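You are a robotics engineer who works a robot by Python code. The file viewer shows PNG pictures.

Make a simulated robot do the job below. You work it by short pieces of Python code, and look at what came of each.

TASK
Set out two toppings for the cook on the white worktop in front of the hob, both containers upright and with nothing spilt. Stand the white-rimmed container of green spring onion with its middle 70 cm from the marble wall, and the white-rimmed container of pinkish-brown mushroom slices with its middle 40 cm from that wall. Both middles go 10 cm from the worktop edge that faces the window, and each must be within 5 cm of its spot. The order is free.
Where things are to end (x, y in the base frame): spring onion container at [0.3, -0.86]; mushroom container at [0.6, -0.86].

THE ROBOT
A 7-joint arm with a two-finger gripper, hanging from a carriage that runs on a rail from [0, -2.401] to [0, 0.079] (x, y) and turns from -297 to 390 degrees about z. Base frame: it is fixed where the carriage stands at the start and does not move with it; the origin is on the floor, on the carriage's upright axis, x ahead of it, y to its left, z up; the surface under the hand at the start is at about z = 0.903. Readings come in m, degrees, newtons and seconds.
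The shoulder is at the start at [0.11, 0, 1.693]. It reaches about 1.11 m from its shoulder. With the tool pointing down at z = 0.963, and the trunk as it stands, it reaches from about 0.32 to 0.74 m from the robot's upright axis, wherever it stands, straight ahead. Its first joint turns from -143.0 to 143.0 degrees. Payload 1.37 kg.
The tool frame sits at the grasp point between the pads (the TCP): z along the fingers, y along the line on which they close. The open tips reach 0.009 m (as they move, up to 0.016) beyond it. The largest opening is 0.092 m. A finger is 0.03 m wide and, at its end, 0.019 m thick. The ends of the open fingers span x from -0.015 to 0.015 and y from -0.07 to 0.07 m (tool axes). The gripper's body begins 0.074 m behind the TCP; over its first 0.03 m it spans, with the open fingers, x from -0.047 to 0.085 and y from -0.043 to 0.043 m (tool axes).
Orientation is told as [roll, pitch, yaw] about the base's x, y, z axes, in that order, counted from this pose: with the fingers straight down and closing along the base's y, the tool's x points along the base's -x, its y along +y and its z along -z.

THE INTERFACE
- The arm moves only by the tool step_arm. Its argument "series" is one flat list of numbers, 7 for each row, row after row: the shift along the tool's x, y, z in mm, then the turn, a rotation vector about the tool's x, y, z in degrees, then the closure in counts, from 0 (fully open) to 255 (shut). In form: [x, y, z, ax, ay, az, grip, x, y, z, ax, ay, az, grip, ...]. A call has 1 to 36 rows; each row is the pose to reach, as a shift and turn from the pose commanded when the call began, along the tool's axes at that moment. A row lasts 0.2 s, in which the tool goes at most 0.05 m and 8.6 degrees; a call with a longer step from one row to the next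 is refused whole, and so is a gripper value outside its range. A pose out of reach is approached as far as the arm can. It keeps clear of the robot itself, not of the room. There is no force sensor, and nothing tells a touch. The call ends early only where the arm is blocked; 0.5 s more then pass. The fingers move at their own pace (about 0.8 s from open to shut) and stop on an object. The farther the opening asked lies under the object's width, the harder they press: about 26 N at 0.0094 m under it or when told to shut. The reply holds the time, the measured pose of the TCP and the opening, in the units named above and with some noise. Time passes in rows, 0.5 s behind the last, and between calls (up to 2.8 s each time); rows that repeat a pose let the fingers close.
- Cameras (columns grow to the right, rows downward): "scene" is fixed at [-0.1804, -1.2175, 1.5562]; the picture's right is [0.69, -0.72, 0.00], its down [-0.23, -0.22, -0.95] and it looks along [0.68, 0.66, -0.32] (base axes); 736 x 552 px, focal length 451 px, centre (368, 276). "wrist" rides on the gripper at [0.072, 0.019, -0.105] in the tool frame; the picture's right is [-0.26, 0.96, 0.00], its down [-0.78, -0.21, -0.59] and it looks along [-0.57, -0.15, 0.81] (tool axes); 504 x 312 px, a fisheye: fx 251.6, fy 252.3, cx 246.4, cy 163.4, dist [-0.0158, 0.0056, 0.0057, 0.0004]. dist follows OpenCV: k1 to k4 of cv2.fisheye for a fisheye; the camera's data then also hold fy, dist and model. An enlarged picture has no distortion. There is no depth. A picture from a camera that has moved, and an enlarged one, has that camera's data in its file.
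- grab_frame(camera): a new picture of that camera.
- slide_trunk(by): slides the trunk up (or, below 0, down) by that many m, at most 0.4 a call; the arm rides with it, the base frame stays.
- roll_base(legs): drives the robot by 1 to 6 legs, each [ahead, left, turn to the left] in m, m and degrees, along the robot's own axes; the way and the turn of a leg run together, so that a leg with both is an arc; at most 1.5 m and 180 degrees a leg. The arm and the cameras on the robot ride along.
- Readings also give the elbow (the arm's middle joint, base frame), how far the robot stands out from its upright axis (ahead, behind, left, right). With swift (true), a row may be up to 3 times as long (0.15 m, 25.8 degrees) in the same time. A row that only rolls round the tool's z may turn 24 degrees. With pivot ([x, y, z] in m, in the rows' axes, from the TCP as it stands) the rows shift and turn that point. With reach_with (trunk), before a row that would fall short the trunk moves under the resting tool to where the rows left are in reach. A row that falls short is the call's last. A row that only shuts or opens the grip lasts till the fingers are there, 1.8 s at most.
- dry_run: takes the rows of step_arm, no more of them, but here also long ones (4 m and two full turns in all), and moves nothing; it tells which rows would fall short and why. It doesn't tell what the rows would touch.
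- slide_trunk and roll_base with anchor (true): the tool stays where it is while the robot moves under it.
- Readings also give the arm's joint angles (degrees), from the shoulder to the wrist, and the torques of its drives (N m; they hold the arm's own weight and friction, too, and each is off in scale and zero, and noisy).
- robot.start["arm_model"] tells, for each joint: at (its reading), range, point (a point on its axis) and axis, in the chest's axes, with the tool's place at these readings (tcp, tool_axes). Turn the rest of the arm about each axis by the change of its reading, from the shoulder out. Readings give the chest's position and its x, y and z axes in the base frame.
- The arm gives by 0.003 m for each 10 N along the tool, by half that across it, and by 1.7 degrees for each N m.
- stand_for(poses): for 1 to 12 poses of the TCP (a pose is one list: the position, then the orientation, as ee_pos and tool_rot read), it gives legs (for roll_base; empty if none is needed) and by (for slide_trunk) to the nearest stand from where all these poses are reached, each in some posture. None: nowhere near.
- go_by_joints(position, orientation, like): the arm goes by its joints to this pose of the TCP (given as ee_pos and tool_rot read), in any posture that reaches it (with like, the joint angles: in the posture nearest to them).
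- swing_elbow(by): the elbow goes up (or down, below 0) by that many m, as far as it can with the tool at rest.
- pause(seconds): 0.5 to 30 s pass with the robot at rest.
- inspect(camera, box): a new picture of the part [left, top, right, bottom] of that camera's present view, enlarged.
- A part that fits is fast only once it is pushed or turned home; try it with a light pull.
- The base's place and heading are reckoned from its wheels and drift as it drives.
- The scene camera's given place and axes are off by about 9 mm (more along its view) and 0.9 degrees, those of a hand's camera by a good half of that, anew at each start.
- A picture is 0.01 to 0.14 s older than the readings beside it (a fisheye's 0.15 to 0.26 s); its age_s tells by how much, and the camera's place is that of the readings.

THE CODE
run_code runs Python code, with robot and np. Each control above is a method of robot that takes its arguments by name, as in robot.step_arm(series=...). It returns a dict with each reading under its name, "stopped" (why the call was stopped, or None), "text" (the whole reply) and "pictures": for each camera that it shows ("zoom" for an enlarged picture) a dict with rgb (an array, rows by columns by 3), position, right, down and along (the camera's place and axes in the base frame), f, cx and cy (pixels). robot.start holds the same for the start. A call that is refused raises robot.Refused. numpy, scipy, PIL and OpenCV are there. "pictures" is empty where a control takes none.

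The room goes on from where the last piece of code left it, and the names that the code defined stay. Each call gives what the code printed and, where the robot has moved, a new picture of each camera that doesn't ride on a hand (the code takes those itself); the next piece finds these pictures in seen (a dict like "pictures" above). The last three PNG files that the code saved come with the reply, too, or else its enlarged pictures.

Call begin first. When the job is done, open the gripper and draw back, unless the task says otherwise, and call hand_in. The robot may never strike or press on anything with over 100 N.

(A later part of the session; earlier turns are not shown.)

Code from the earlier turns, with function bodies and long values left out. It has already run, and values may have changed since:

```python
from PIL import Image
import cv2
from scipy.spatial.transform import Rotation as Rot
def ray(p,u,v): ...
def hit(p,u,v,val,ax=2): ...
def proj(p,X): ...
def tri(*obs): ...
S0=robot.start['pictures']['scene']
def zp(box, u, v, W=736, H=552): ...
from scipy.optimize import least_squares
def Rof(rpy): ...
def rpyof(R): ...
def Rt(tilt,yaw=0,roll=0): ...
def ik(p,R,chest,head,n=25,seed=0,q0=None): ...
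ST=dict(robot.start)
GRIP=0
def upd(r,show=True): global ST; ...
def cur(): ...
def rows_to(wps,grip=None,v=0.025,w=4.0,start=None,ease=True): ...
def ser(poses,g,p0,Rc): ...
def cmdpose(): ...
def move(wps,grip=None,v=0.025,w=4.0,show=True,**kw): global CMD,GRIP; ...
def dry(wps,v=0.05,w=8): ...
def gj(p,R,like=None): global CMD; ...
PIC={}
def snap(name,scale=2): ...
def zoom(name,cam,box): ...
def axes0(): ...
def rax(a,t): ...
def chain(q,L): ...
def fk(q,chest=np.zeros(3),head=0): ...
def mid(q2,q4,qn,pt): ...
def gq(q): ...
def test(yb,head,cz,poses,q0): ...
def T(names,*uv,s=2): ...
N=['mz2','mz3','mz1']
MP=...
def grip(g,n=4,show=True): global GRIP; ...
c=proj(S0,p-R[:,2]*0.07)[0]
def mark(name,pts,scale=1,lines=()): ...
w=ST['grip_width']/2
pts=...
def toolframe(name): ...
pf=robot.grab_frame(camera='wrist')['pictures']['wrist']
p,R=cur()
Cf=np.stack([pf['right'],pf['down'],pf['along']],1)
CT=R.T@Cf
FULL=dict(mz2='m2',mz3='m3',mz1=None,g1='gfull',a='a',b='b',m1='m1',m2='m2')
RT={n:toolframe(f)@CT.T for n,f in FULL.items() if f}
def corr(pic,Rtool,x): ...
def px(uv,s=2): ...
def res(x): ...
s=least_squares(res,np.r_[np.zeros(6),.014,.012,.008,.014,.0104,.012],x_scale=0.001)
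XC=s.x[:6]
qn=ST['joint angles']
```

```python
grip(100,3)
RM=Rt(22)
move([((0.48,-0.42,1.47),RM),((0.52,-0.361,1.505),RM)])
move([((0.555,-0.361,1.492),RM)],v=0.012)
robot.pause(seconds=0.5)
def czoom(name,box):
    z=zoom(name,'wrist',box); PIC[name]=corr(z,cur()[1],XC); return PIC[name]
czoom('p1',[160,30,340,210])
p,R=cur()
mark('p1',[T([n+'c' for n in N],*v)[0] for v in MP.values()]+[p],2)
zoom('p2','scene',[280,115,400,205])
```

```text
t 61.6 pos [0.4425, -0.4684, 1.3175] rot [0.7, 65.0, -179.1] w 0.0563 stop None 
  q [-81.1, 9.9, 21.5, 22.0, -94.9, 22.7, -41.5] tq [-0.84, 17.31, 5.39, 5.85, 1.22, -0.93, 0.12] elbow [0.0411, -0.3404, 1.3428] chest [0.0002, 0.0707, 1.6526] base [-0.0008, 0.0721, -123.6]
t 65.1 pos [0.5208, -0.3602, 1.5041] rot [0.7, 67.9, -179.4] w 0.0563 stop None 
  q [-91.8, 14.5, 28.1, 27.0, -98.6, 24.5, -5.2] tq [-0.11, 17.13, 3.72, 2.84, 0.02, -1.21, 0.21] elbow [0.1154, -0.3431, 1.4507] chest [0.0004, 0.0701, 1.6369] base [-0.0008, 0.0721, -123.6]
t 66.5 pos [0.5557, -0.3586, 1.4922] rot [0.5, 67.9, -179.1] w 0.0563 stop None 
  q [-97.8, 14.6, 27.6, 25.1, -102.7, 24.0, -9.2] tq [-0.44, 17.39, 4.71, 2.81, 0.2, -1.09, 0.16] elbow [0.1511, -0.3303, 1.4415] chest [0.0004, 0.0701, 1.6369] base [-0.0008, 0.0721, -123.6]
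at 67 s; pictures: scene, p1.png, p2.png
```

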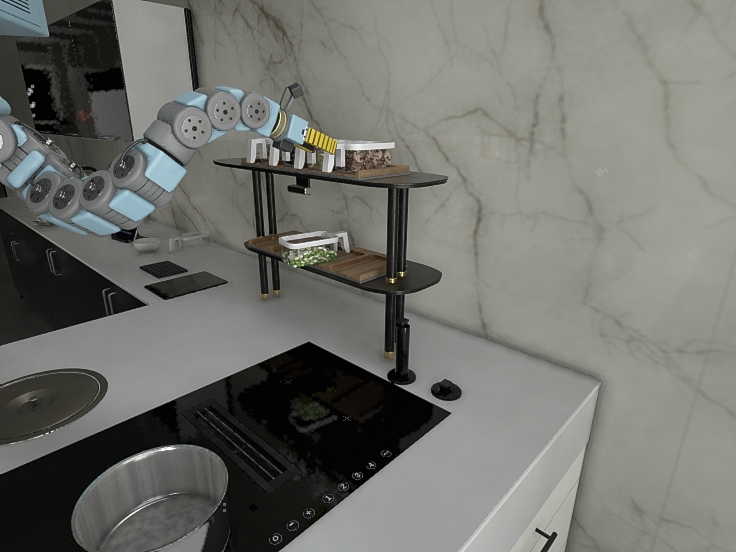

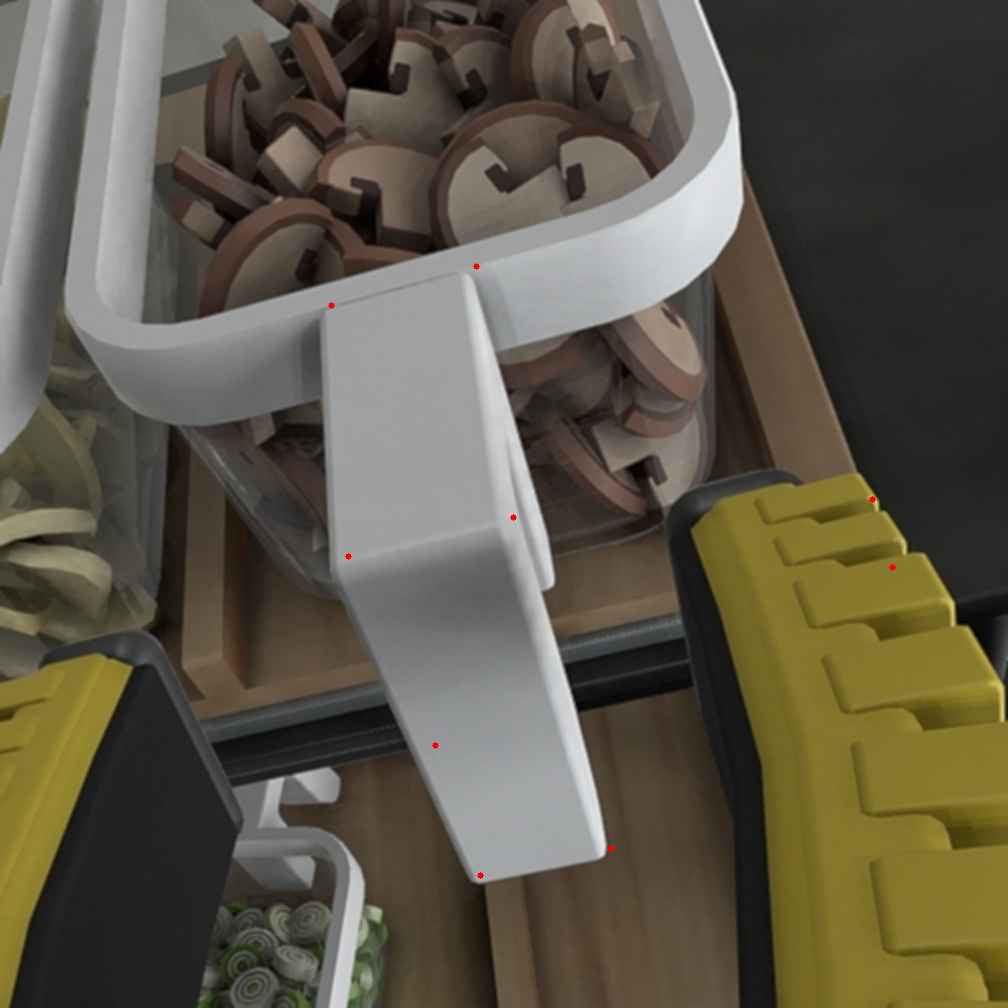

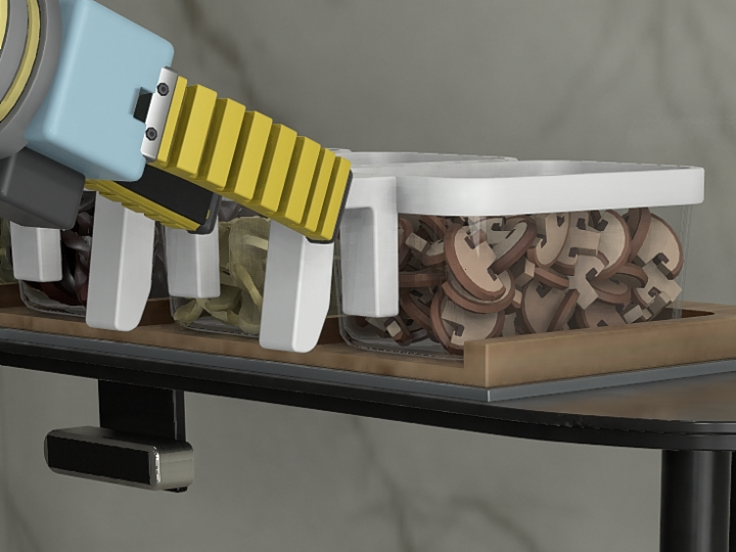

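```python
CMD=None
move([((0.603,-0.3598,1.474),RM)],v=0.008)
robot.pause(seconds=0.5)
czoom('p1',[160,50,340,230])
p,R=cur()
mark('p1',[T([n+'c' for n in N],*v)[0] for v in MP.values()]+[p],2)
zoom('p2','scene',[290,120,410,210])
```

```text
t 69.1 pos [0.6043, -0.3621, 1.4724] rot [-0.1, 67.9, 180.0] w 0.0563 stop None 
  q [-105.3, 15.4, 26.3, 22.1, -108.8, 23.3, -15.0] tq [-0.29, 17.96, 5.1, 4.07, 0.34, -1.21, 0.25] elbow [0.1917, -0.312, 1.4334] chest [0.0004, 0.0701, 1.6369] base [-0.0008, 0.0721, -123.6]
at 70 s; pictures: scene, p1.png, p2.png
```

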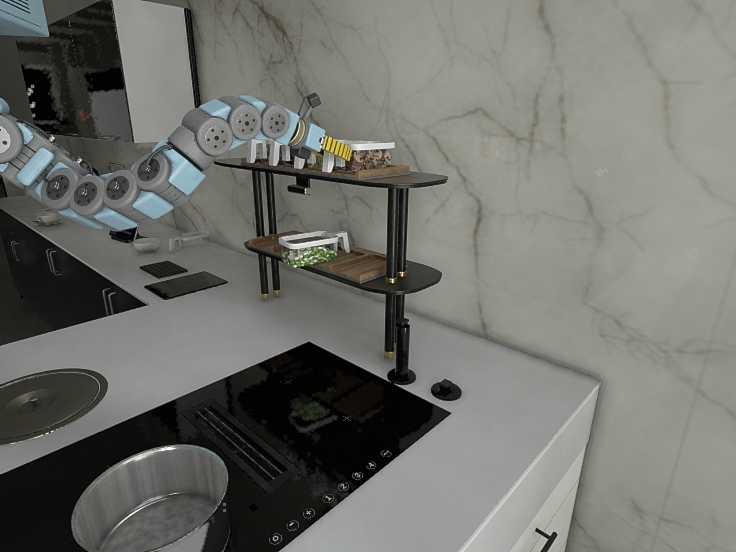

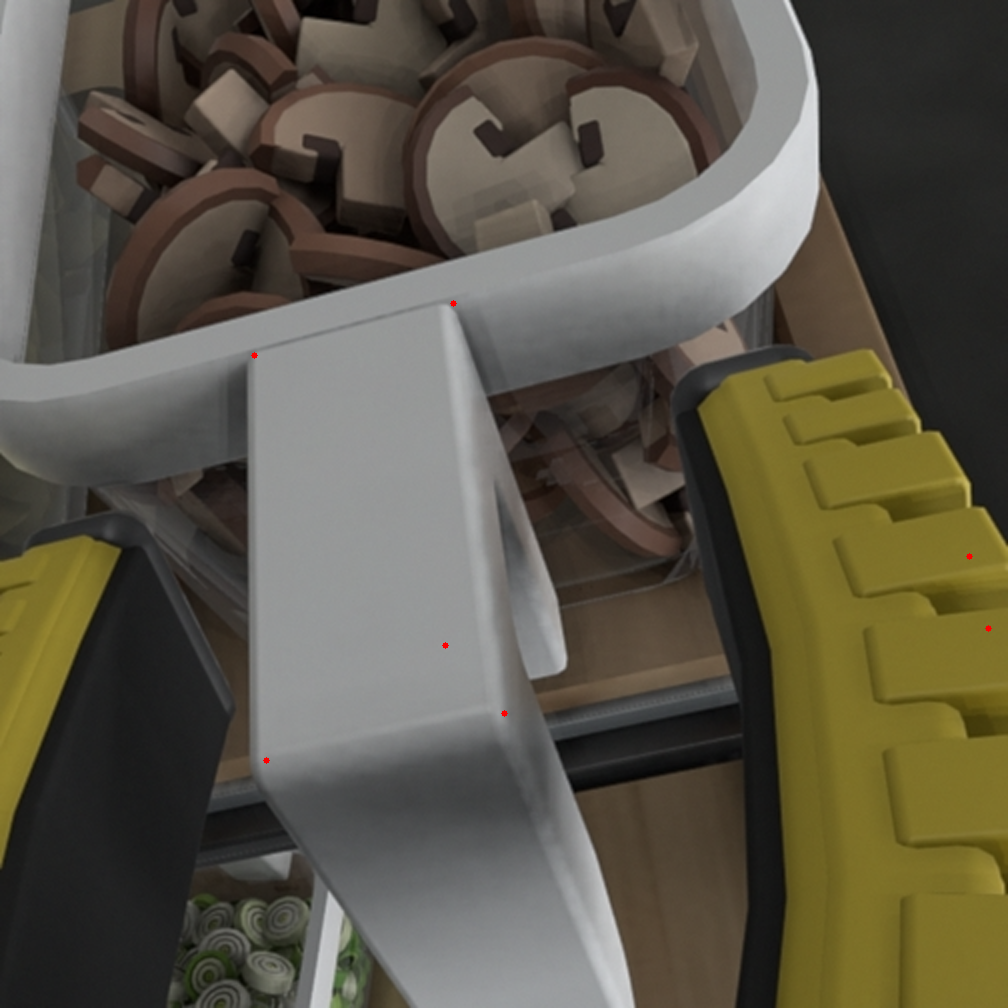

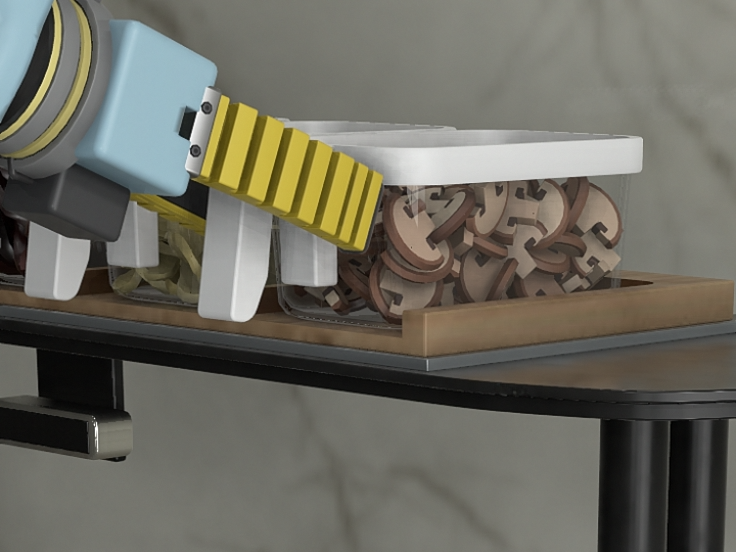

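```python
def rel(d,**kw):
    p,R=cmdpose(); return move([(p+np.array(d),R)],**kw)
rel((0,0.0017,0.002))
upd(robot.step_arm(series=sum([[0,0,0,0,0,0,g] for g in (140,170,190,210,255,255)],[])));GRIP=255
GM=cur()
czoom('p0',[160,30,340,210])
rel((0,0,0.018),v=0.005)
robot.pause(seconds=0.7)
czoom('p1',[160,30,340,210])
zoom('p2','scene',[290,110,410,200])
```

```text
t 70.1 pos [0.6036, -0.3603, 1.4742] rot [0.0, 67.8, -180.0] w 0.0563 stop None 
  q [-105.3, 15.4, 26.4, 22.2, -108.9, 23.3, -14.5] tq [0.59, 17.98, 4.84, 4.69, 0.4, -1.07, 0.18] elbow [0.1941, -0.312, 1.4322] chest [0.0004, 0.0701, 1.6369] base [-0.0008, 0.0721, -123.6]
t 72.9 pos [0.6035, -0.3596, 1.4758] rot [-0.6, 68.2, 179.3] w 0.0113 stop None 
  q [-105.1, 15.3, 26.5, 22.3, -108.6, 23.1, -14.1] tq [-1.64, 12.88, 3.52, 2.79, 0.51, 0.6, 0.17] elbow [0.1922, -0.3109, 1.4342] chest [0.0004, 0.0699, 1.6369] base [-0.0008, 0.0721, -123.6]
t 75.5 pos [0.6034, -0.3606, 1.4917] rot [-0.6, 68.1, 179.3] w 0.0852 stop None 
  q [-105.3, 16.0, 26.6, 22.2, -108.6, 23.8, -13.6] tq [-0.71, 19.06, 5.29, 5.45, 0.37, -1.13, 0.19] elbow [0.1937, -0.311, 1.4449] chest [0.0004, 0.0701, 1.6369] base [-0.0008, 0.0721, -123.6]
at 77 s; pictures: scene, p0.png, p1.png, p2.png
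```

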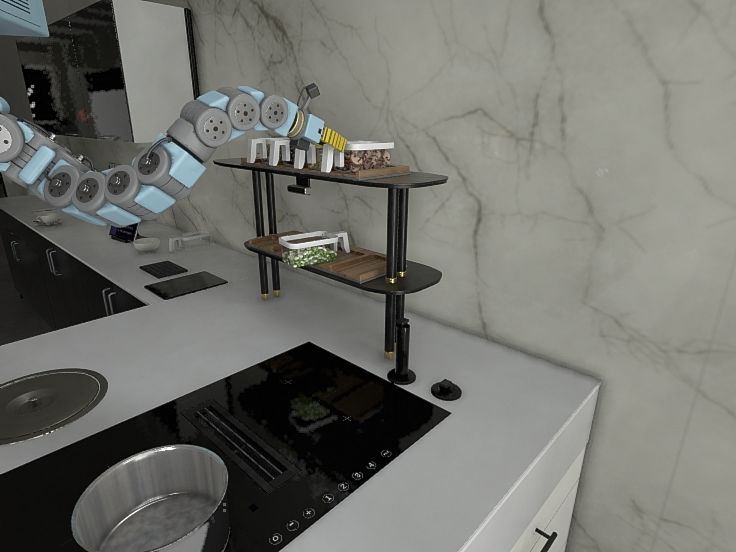

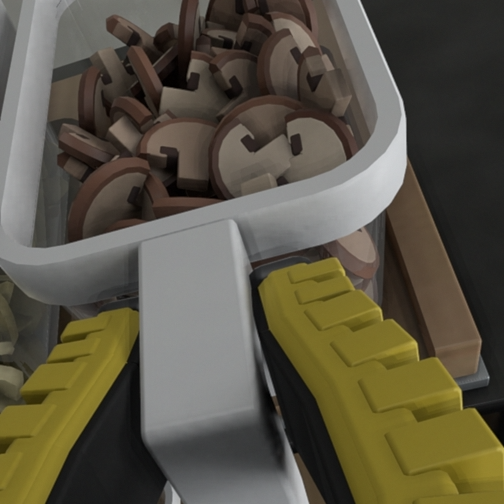

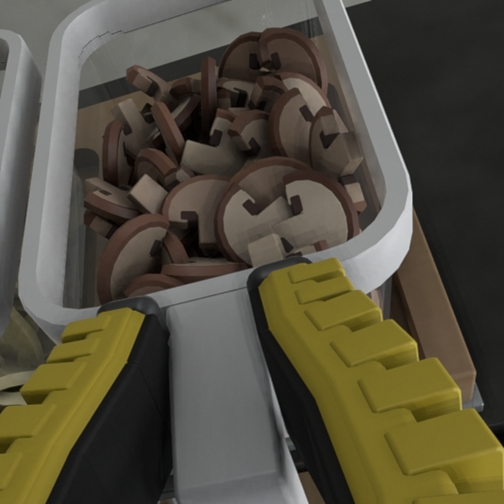

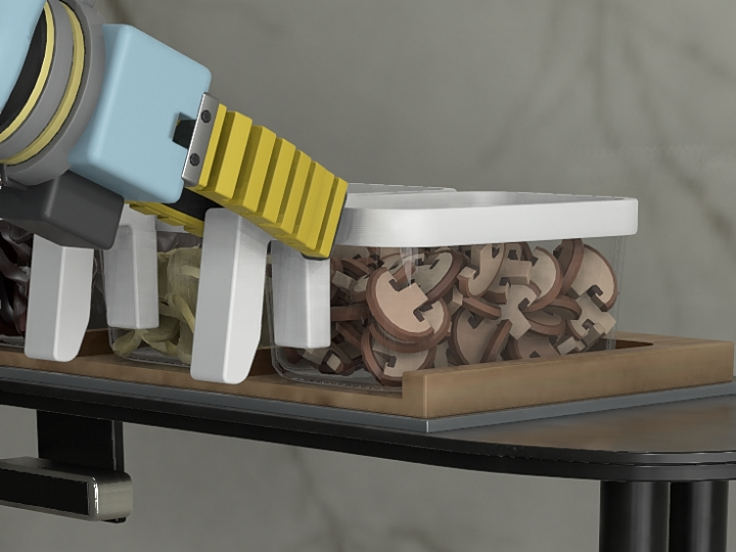

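```python
print(GRIP); print(ST['text'])
r=robot.pause(seconds=0.5);print(r['text']);upd(r,False)
snap('c')
czoom('p1',[160,30,340,210])
p,R=cur()
mark('p1',[T([n+'c' for n in N],*v)[0] for v in MP.values()]+[p],2)
```

```text
255
time: 75.5
ee_pos: [0.6034, -0.3606, 1.4917]
tool_rot: [-0.6, 68.1, 179.3]
grip_width: 0.0852
joint angles: [-105.3, 16.0, 26.6, 22.2, -108.6, 23.8, -13.6]
joint torques: [-0.71, 19.06, 5.29, 5.45, 0.37, -1.13, 0.19]
elbow: [0.1937, -0.311, 1.4449]
joints allow a turn about the tool's z of: [190.0, -150.0]
trunk travel left (down, up): [-0.554, 0.027]
robot x, y, heading: [-0.0008, 0.0721, -123.6]
stands out: [0.333, 0.14, 0.788, 0.113]
chest position: [0.0004, 0.0701, 1.6369]
chest axes: [[-0.5525, -0.8335, 0.0], [0.8335, -0.5525, 0.0], [0.0, 0.0, 1.0]]
time: 80.1
ee_pos: [0.6027, -0.3597, 1.4922]
tool_rot: [-0.5, 68.1, 179.4]
grip_width: 0.011
joint angles: [-105.2, 16.0, 26.6, 22.3, -108.6, 23.8, -13.5]
joint torques: [0.0, 12.72, 4.28, 0.81, 0.2, 0.37, 0.31]
elbow: [0.1937, -0.311, 1.4449]
trunk travel left (down, up): [-0.554, 0.027]
robot x, y, heading: [-0.0008, 0.0721, -123.6]
stands out: [0.333, 0.14, 0.771, 0.113]
chest position: [0.0004, 0.07, 1.6369]
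chest axes: [[-0.5525, -0.8335, 0.0], [0.8335, -0.5525, 0.0001], [-0.0001, 0.0001, 1.0]]
at 81 s; pictures: scene, c.png, p1.png
```

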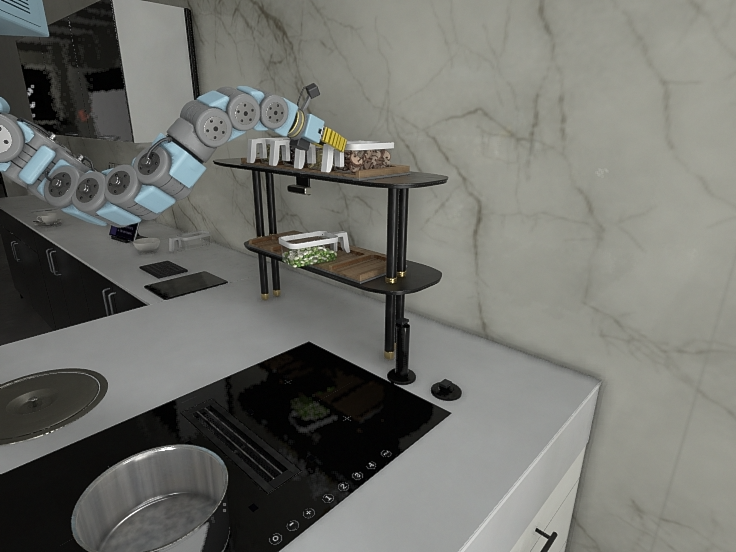

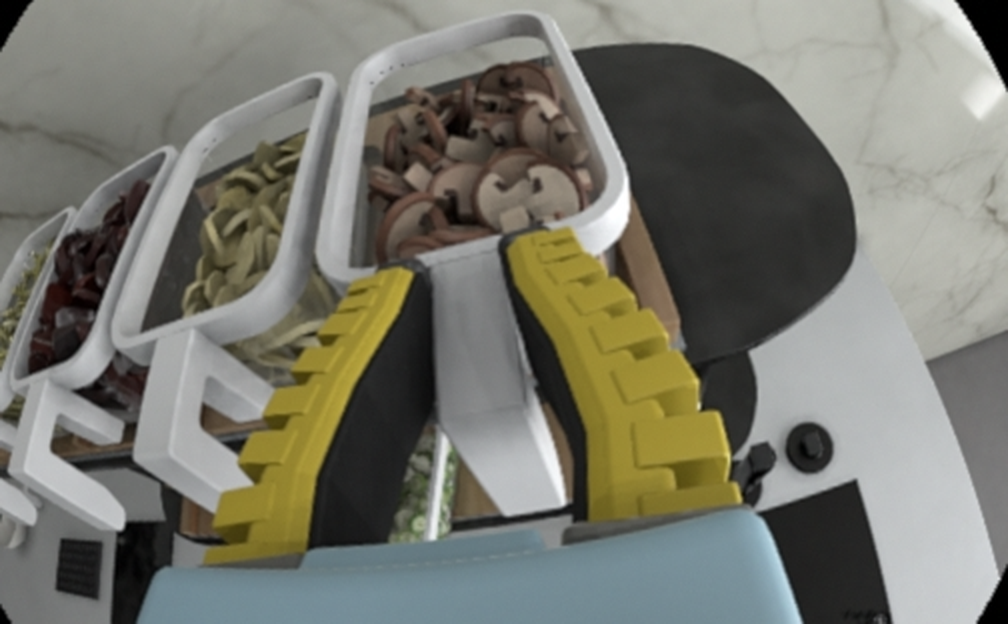

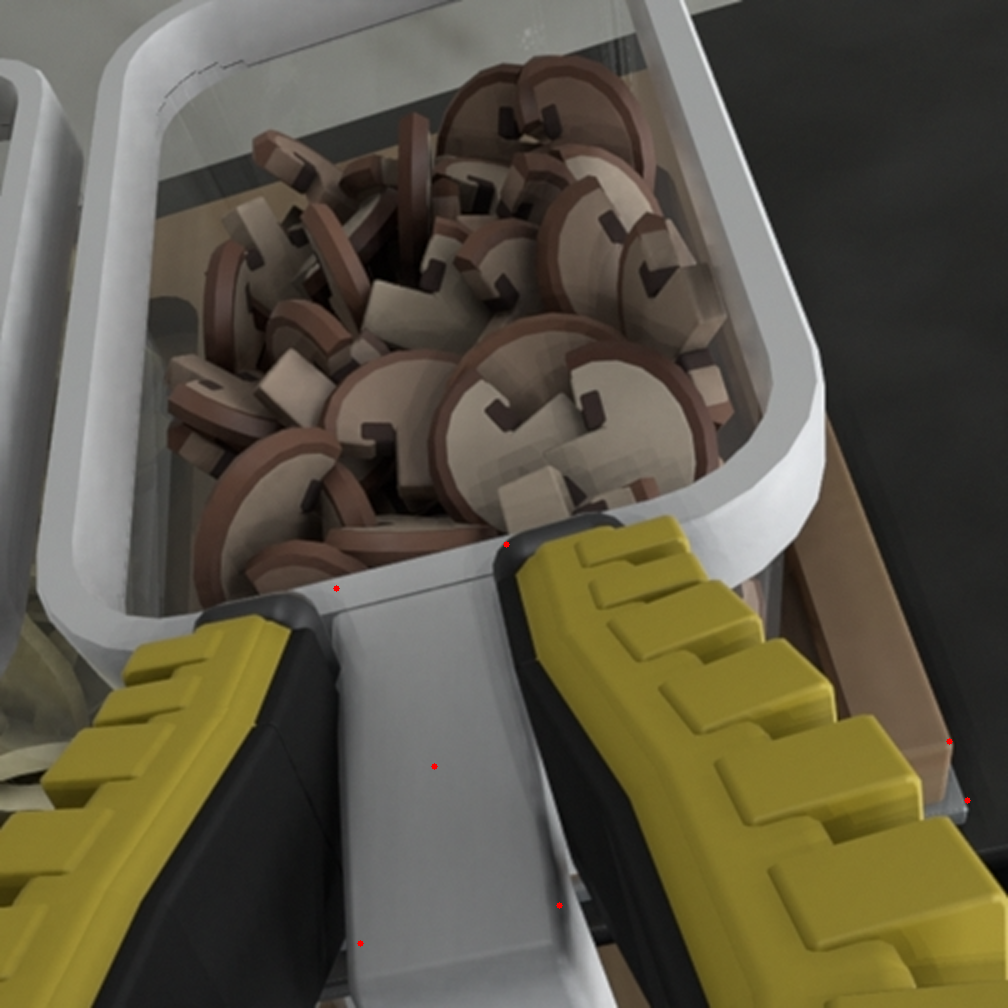

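```python
for n in (1,3,6):
    r=robot.step_arm(series=[0,0,0,0,0,0,255]*n);print(r['time'],r['grip_width'],r['joint torques'])
upd(r,False)
grip(100,2)
robot.pause(seconds=0.5)
czoom('p1',[160,50,340,230])
p,R=cur()
mark('p1',[T([n+'c' for n in N],*v)[0] for v in MP.values()]+[p],2)
zoom('p2','scene',[290,120,410,210])
```

```text
83.8 0.011 [-0.66, 12.85, 4.66, 1.68, 0.2, 0.83, 0.26]
84.5 0.011 [-0.96, 12.67, 4.87, 1.28, 0.38, 0.55, 0.16]
85.8 0.011 [-0.71, 12.03, 3.78, 1.49, 0.13, 0.78, 0.27]
t 86.6 pos [0.6031, -0.3599, 1.4912] rot [-0.5, 68.1, 179.4] w 0.0565 stop None 
  q [-105.3, 16.0, 26.6, 22.2, -108.6, 23.8, -13.6] tq [-0.85, 18.58, 5.31, 4.37, 0.45, -1.13, 0.19] elbow [0.1937, -0.311, 1.4449] chest [0.0004, 0.0701, 1.6369] base [-0.0008, 0.0721, -123.6]
at 88 s; pictures: scene, p1.png, p2.png
```

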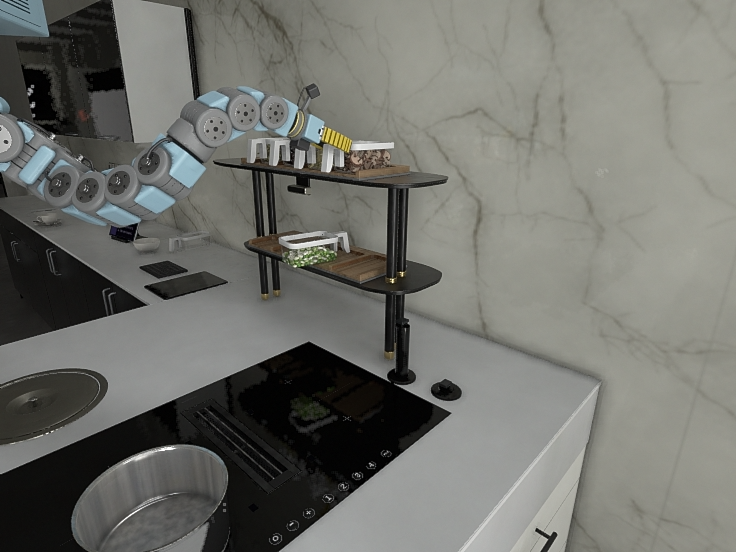

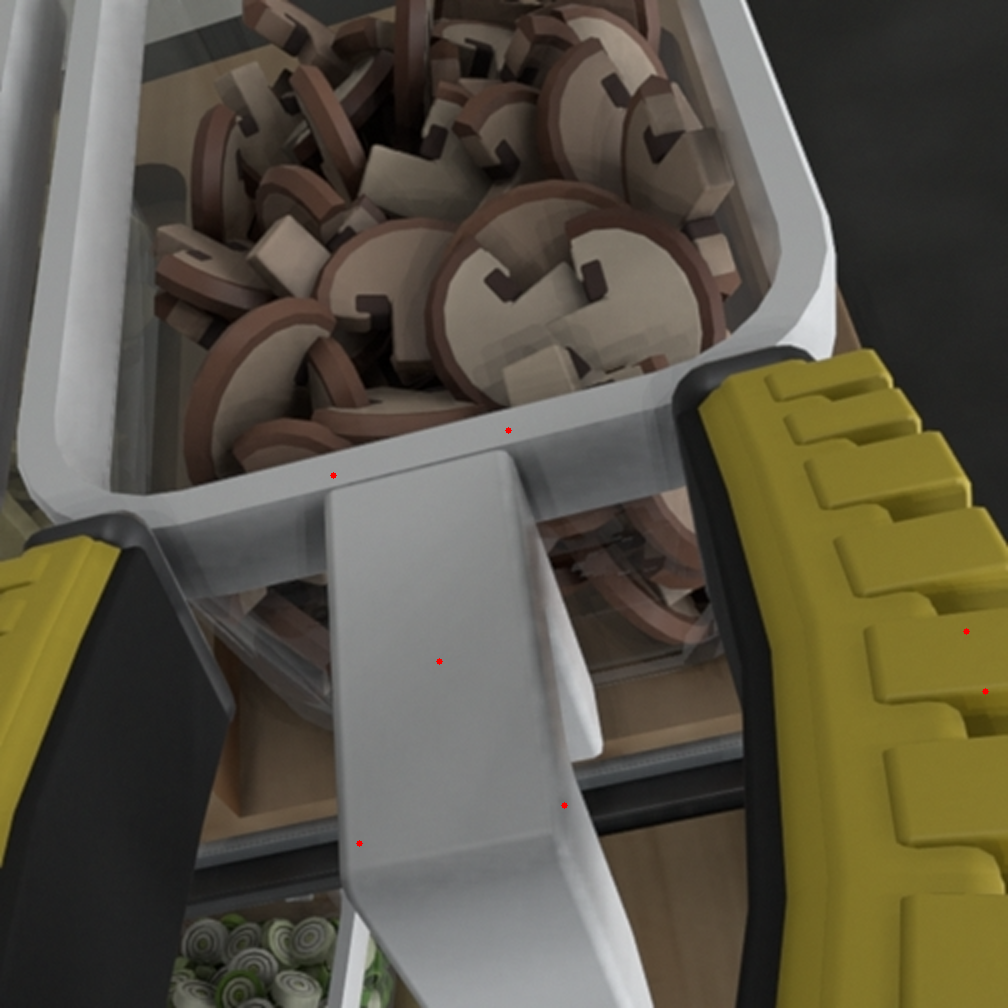

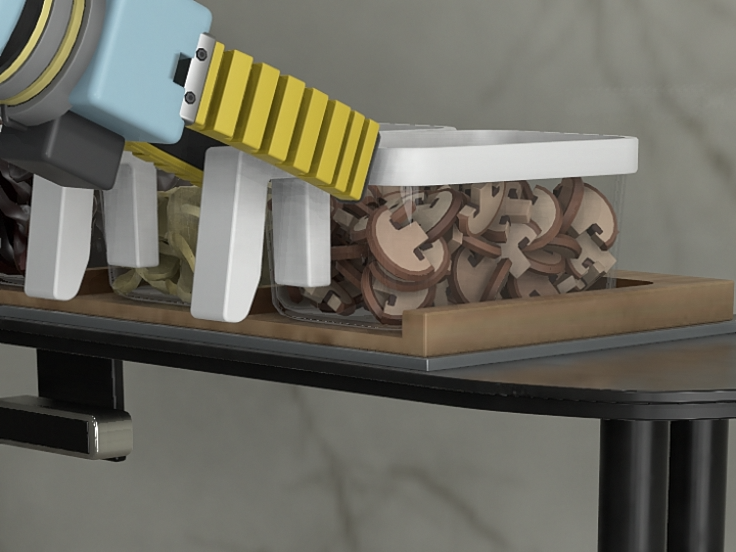

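```python
CMD=None
move([((0.600,-0.3597,1.475),RM)],v=0.006)
upd(robot.step_arm(series=sum([[0,0,0,0,0,0,g] for g in (170,255,255)],[])));GRIP=255
GM=cur()
czoom('p0',[160,30,340,210])
for i in range(6):
    r=rel((0,0,0.003),v=0.003,show=False);print(r['time'],r['ee_pos'],r['grip_width'],r['joint torques'])
    if r['grip_width']>0.02: break
r=upd(robot.pause(seconds=1.0))
czoom('p1',[160,30,340,210])
zoom('p2','scene',[290,120,410,210])
```

```text
t 91.7 pos [0.6013, -0.3588, 1.4758] rot [0.4, 67.9, -179.7] w 0.0565 stop None 
  q [-105.0, 15.3, 26.7, 22.4, -108.5, 23.4, -14.0] tq [-0.27, 19.01, 4.74, 5.19, 0.42, -1.26, 0.27] elbow [0.1897, -0.3109, 1.433] chest [0.0004, 0.0701, 1.6369] base [-0.0008, 0.0721, -123.6]
t 92.9 pos [0.6011, -0.3606, 1.4769] rot [0.5, 67.9, -179.6] w 0.0115 stop None 
  q [-104.9, 15.4, 26.7, 22.5, -108.4, 23.4, -13.9] tq [0.1, 13.35, 4.35, 1.24, 0.28, 0.23, 0.13] elbow [0.1886, -0.3138, 1.4362] chest [0.0004, 0.07, 1.6369] base [-0.0008, 0.0721, -123.6]
93.4 [0.5991, -0.359, 1.4784] 0.0104 [-0.74, 22.33, 5.44, 5.78, 0.51, -2.56, 0.23]
93.9 [0.6008, -0.3594, 1.483] 0.0104 [-0.33, 20.32, 5.4, 6.27, 0.47, -2.38, 0.14]
94.6 [0.6013, -0.3599, 1.4858] 0.0104 [-0.55, 21.2, 6.09, 6.79, 0.41, -2.26, 0.17]
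95.1 [0.6014, -0.3594, 1.4893] 0.0104 [-0.13, 23.24, 5.29, 6.81, 0.48, -2.59, 0.17]
95.7 [0.6009, -0.3587, 1.4913] 0.0104 [-0.08, 23.12, 5.76, 6.68, 0.53, -2.68, 0.22]
96.2 [0.6019, -0.36, 1.4935] 0.0104 [0.02, 21.83, 4.9, 6.28, 0.56, -2.44, 0.06]
t 97.2 pos [0.6018, -0.36, 1.4933] rot [0.5, 67.9, -179.7] w 0.0104 stop None 
  q [-105.1, 16.0, 26.9, 22.5, -108.4, 24.0, -13.0] tq [-1.1, 21.74, 4.81, 6.35, 0.5, -1.86, 0.16] elbow [0.1919, -0.3129, 1.4483] chest [0.0003, 0.0701, 1.6369] base [-0.0008, 0.0721, -123.6]
at 98 s; pictures: scene, p0.png, p1.png, p2.png
```

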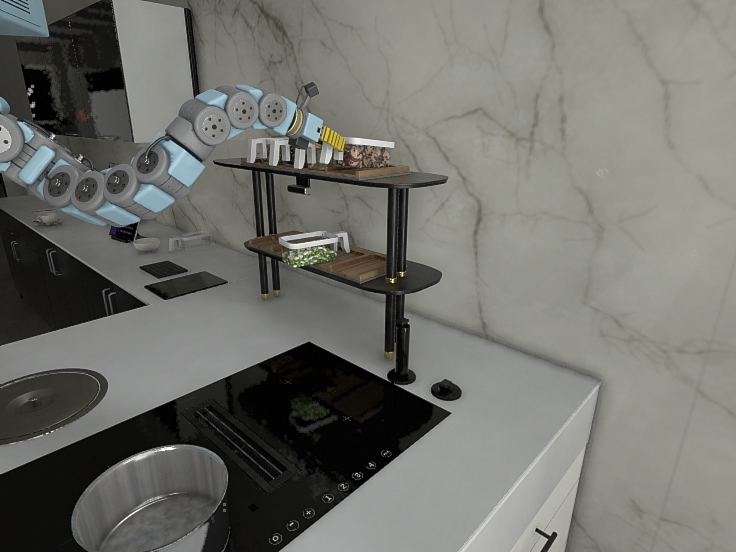

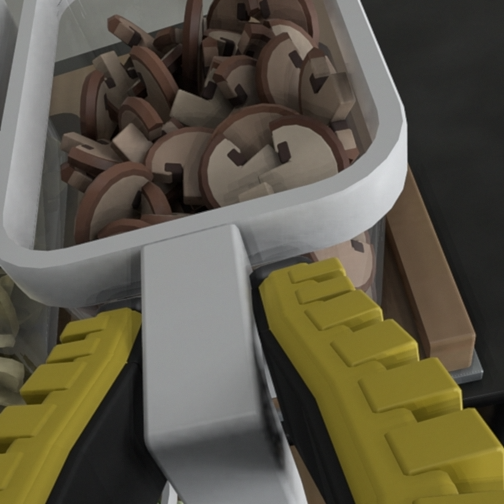

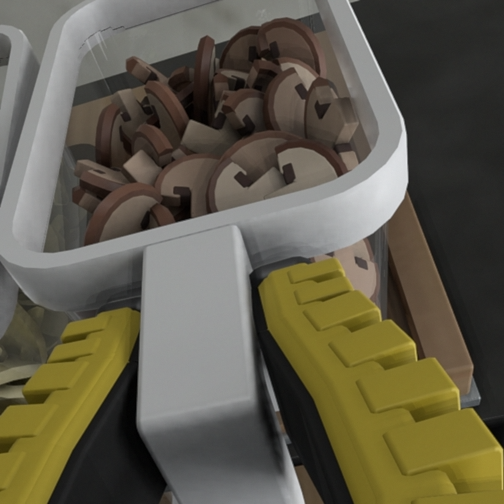

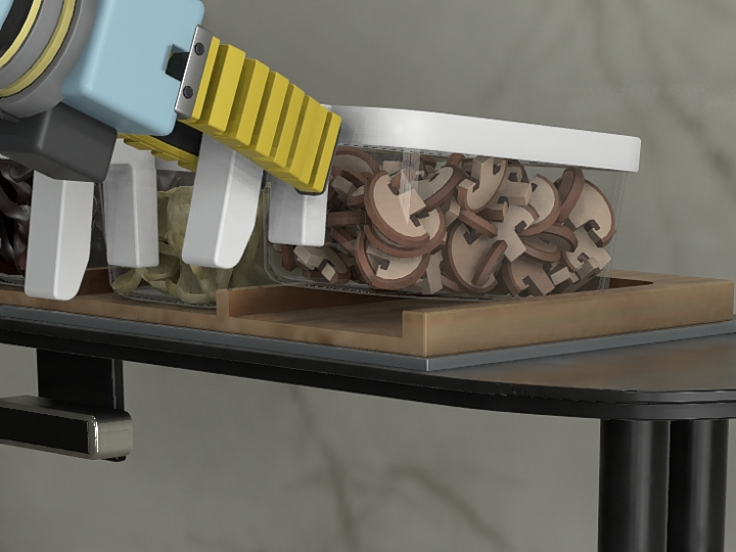

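```python
for i in range(2):
    r=rel((0,0,0.004),v=0.004,show=False);print(r['time'],r['ee_pos'],r['grip_width'],r['joint torques'])
r=upd(robot.pause(seconds=1.0))
czoom('p1',[160,30,340,210])
zoom('p2','scene',[290,120,410,210])
```

```text
101.4 [0.6012, -0.3596, 1.4988] 0.0104 [-0.48, 21.86, 5.4, 6.9, 0.59, -2.54, 0.14]
102.4 [0.6014, -0.3596, 1.503] 0.0104 [-0.2, 22.18, 5.41, 6.26, 0.48, -2.54, 0.25]
t 103.5 pos [0.6013, -0.3596, 1.5029] rot [0.5, 67.8, -179.8] w 0.0104 stop None 
  q [-105.2, 16.4, 27.0, 22.4, -108.5, 24.3, -12.7] tq [0.06, 21.39, 4.17, 5.77, 0.45, -2.23, 0.13] elbow [0.1942, -0.3133, 1.4522] chest [0.0003, 0.0701, 1.6369] base [-0.0008, 0.0721, -123.6]
at 103 s; pictures: scene, p1.png, p2.png
```

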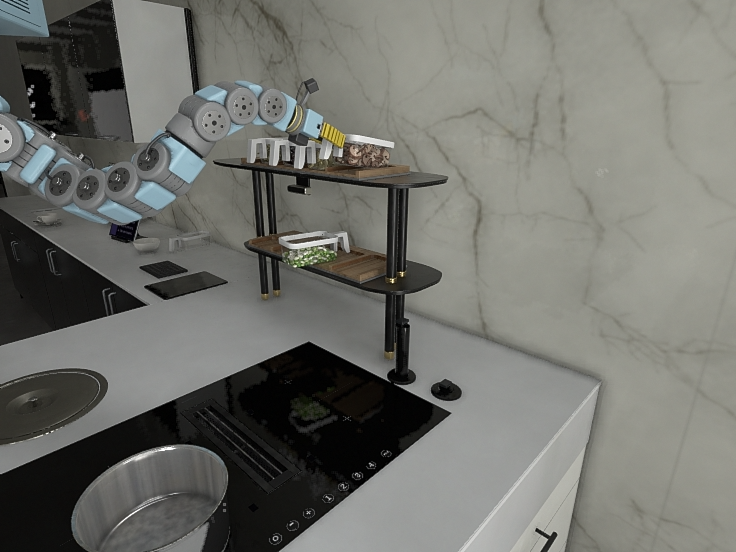

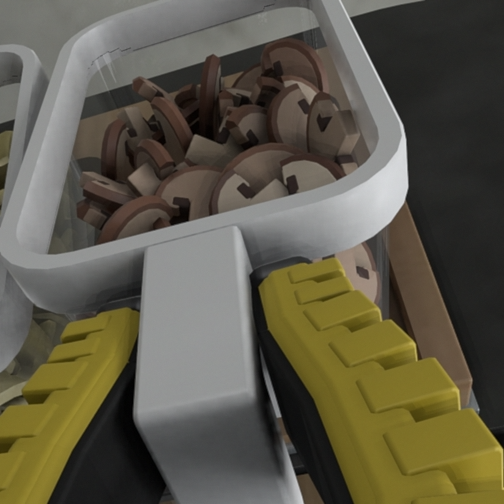

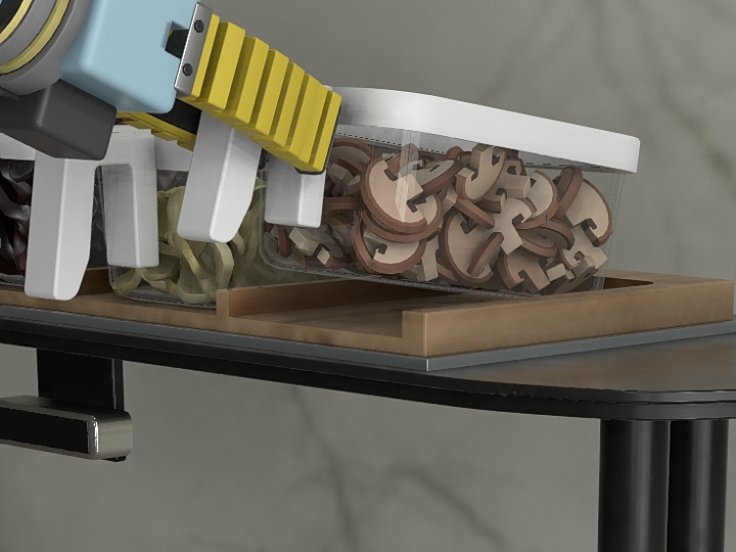

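```python
pL,RL=cur(); PL=PIC['p1']
CMD=None
move([((0.6013,-0.3596,1.4765),cur()[1])],v=0.003)
grip(100,2)
def sym(pic,p,R,l,r,s=2):
    ol,dl=ray(pic,*px(l,s));orr,dr=ray(pic,*px(r,s))
    o=R.T@(ol-p);dl=R.T@dl;dr=R.T@dr;M=np.array([1,-1,1])
    A=np.stack([dl*M,-dr],1);t=np.linalg.lstsq(A,o-o*M,rcond=None)[0]
    return (o+dr*t[1])*1000,(o+dl*t[0])*1000
pg,Rg=np.array([0.4425,-0.4684,1.3176]),Rof([0.7,65.0,-179.1])
print('free tip',sym(PIC['g1c'],pg,Rg,(248,515),(524,449)))
print('free kink',sym(PIC['g1c'],pg,Rg,(30,835),(708,690)))
for l,r in [((290,630),(517,572)),((255,727),(535,662)),((135,900),(632,800))]: print('loaded',sym(PL,pL,RL,l,r))
robot.pause(seconds=0.5)
czoom('p1',[160,30,340,210])
mark('p1',[T([n+'c' for n in N],*v)[0] for v in MP.values()],2)
zoom('p2','scene',[290,120,410,210])
test(0.0707,-123.6,1.66,[((0.70,-0.41,1.49),Rt(t)) for t in (30,40,45,50,55)]+[((0.5,-0.45,1.52),Rt(t)) for t in (40,45)],ST['joint angles'])
```

```text
t 105.9 pos [0.5999, -0.3588, 1.4775] rot [0.6, 68.0, -179.6] w 0.0113 stop None 
  q [-104.9, 15.3, 26.7, 22.5, -108.4, 23.3, -13.8] tq [-0.67, 13.42, 3.92, 1.41, 0.18, 0.52, 0.12] elbow [0.1916, -0.3108, 1.4382] chest [0.0004, 0.07, 1.637] base [-0.0008, 0.0721, -123.6]
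t 107.0 pos [0.5996, -0.3583, 1.4761] rot [0.6, 68.0, -179.7] w 0.0571 stop None 
  q [-104.9, 15.3, 26.7, 22.5, -108.4, 23.3, -13.8] tq [-0.38, 18.17, 5.28, 4.57, 0.34, -1.17, 0.14] elbow [0.186, -0.3109, 1.436] chest [0.0004, 0.0701, 1.6369] base [-0.0008, 0.0721, -123.6]
free tip (array([11.8474, 13.01  , 10.0916]), array([ 12.1424, -13.0077,  10.2445]))
free kink (array([ 12.1329,  24.093 , -29.5478]), array([ 12.4269, -24.0901, -29.3148]))
loaded (array([16.9856, 11.8809,  2.4045]), array([ 16.9066, -11.8808,   2.3644]))
loaded (array([ 16.9222,  12.9367, -14.8481]), array([ 17.0685, -12.9361, -14.7596]))
loaded (array([ 17.0979,  19.1379, -36.6037]), array([ 17.592 , -19.129 , -36.2098]))
   (0.7, -0.41, 1.49) [-102.   24.   13.   13. -135.   25.  -33.] [ 0.31 -0.3   1.52] minz 1.48
   (0.7, -0.41, 1.49) [-101.   27.   10.   11. -146.   28.  -33.] [ 0.33 -0.3   1.57] minz 1.52
   (0.7, -0.41, 1.49) [ -98.   28.    7.    9. -152.   28.  -32.] [ 0.34 -0.3   1.59] minz 1.55
   (0.7, -0.41, 1.49) [ -90.   30.    1.    6. -158.   28.  -31.] [ 0.35 -0.3   1.62] minz 1.57
   (0.7, -0.41, 1.49) None
   (0.5, -0.45, 1.52) [ -85.   21.   18.   22. -115.   35.  -18.] [ 0.16 -0.38  1.52] minz 1.45
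   (0.5, -0.45, 1.52) [ -92.   22.   22.   21. -114.   37.  -21.] [ 0.18 -0.37  1.54] minz 1.47
at 109 s; pictures: scene, p1.png, p2.png
```

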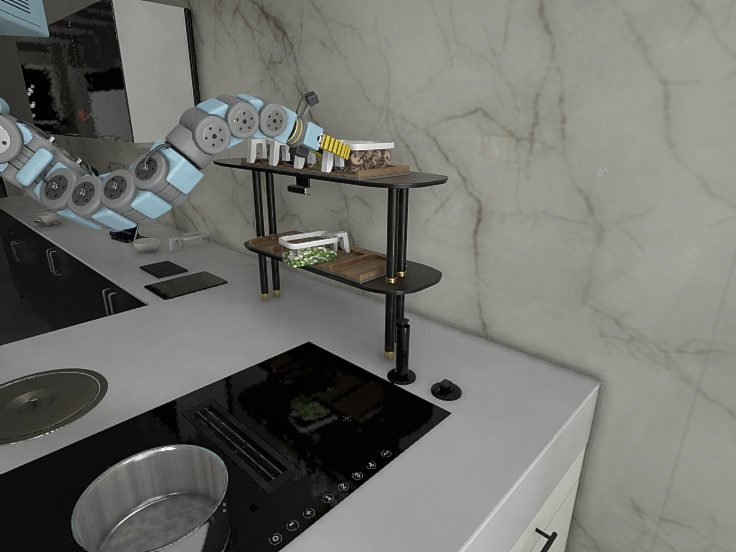

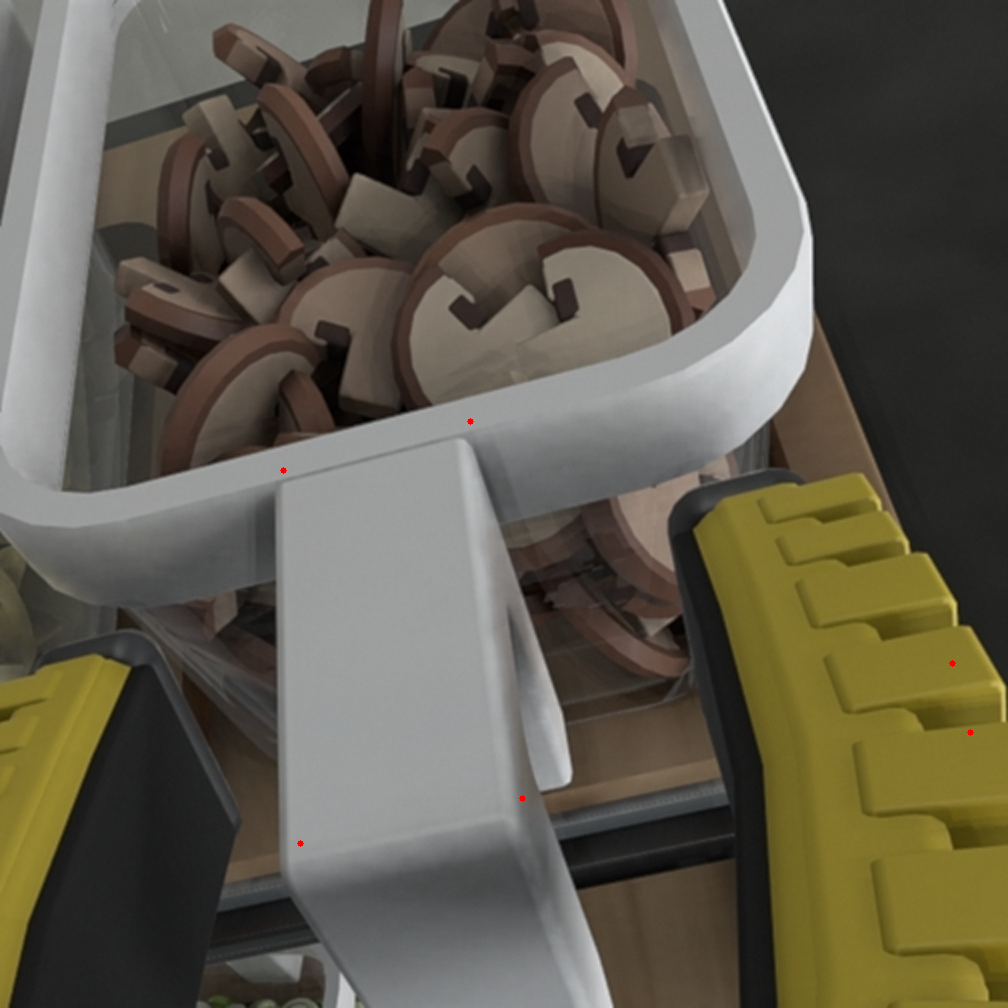

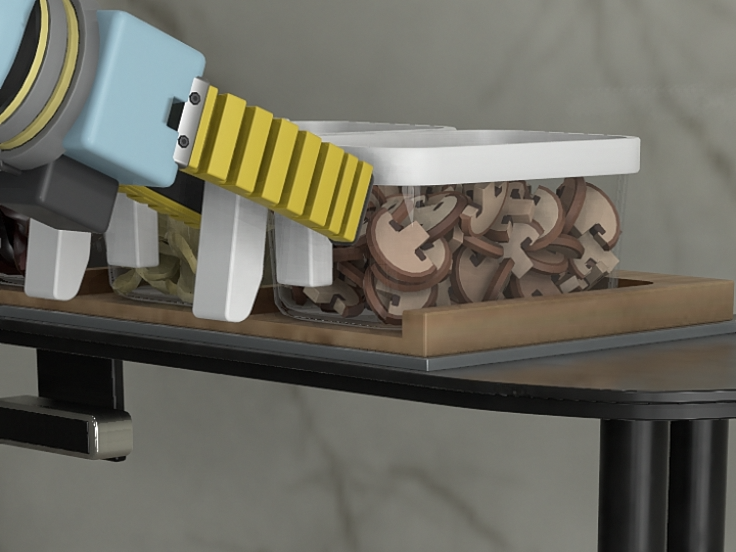

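```python
RM=Rt(3)
dry([((0.585,-0.3597,1.466),RM),((0.617,-0.3597,1.4615),RM)])
move([((0.585,-0.3597,1.466),RM)],v=0.01,w=3)
grip(145,2)
CMD=None
move([((0.610,-0.3597,1.4615),RM)],v=0.006)
robot.pause(seconds=0.5)
czoom('p1',[160,50,340,230])
mark('p1',[T([n+'c' for n in N],*v)[0] for v in MP.values()]+[cur()[0]],2)
zoom('p2','scene',[305,130,385,190])
```

```text
every row is in reach
t 113.6 pos [0.5844, -0.36, 1.4665] rot [-1.5, 86.9, 178.5] w 0.0571 stop None 
  q [-98.2, 11.2, 22.2, 23.7, -102.4, 14.9, -23.9] tq [-0.68, 17.53, 4.86, 5.45, 0.56, -1.24, 0.15] elbow [0.149, -0.3017, 1.3589] chest [0.0004, 0.0701, 1.6369] base [-0.0008, 0.0721, -123.6]
t 114.4 pos [0.5845, -0.3601, 1.4663] rot [-1.8, 86.9, 178.2] w 0.0409 stop None 
  q [-98.2, 11.2, 22.2, 23.7, -102.4, 14.9, -23.9] tq [-0.42, 18.52, 4.33, 5.44, 0.49, -1.22, 0.12] elbow [0.147, -0.302, 1.3593] chest [0.0004, 0.0701, 1.6369] base [-0.0008, 0.0721, -123.6]
t 116.1 pos [0.6102, -0.3594, 1.4604] rot [-1.0, 87.1, 179.2] w 0.0409 stop None 
  q [-101.0, 12.1, 20.9, 22.2, -103.6, 14.8, -27.9] tq [-1.26, 17.72, 5.07, 5.76, 0.56, -1.13, 0.2] elbow [0.1734, -0.2954, 1.3582] chest [0.0004, 0.0701, 1.6369] base [-0.0008, 0.0721, -123.6]
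at 118 s; pictures: scene, p1.png, p2.png
```

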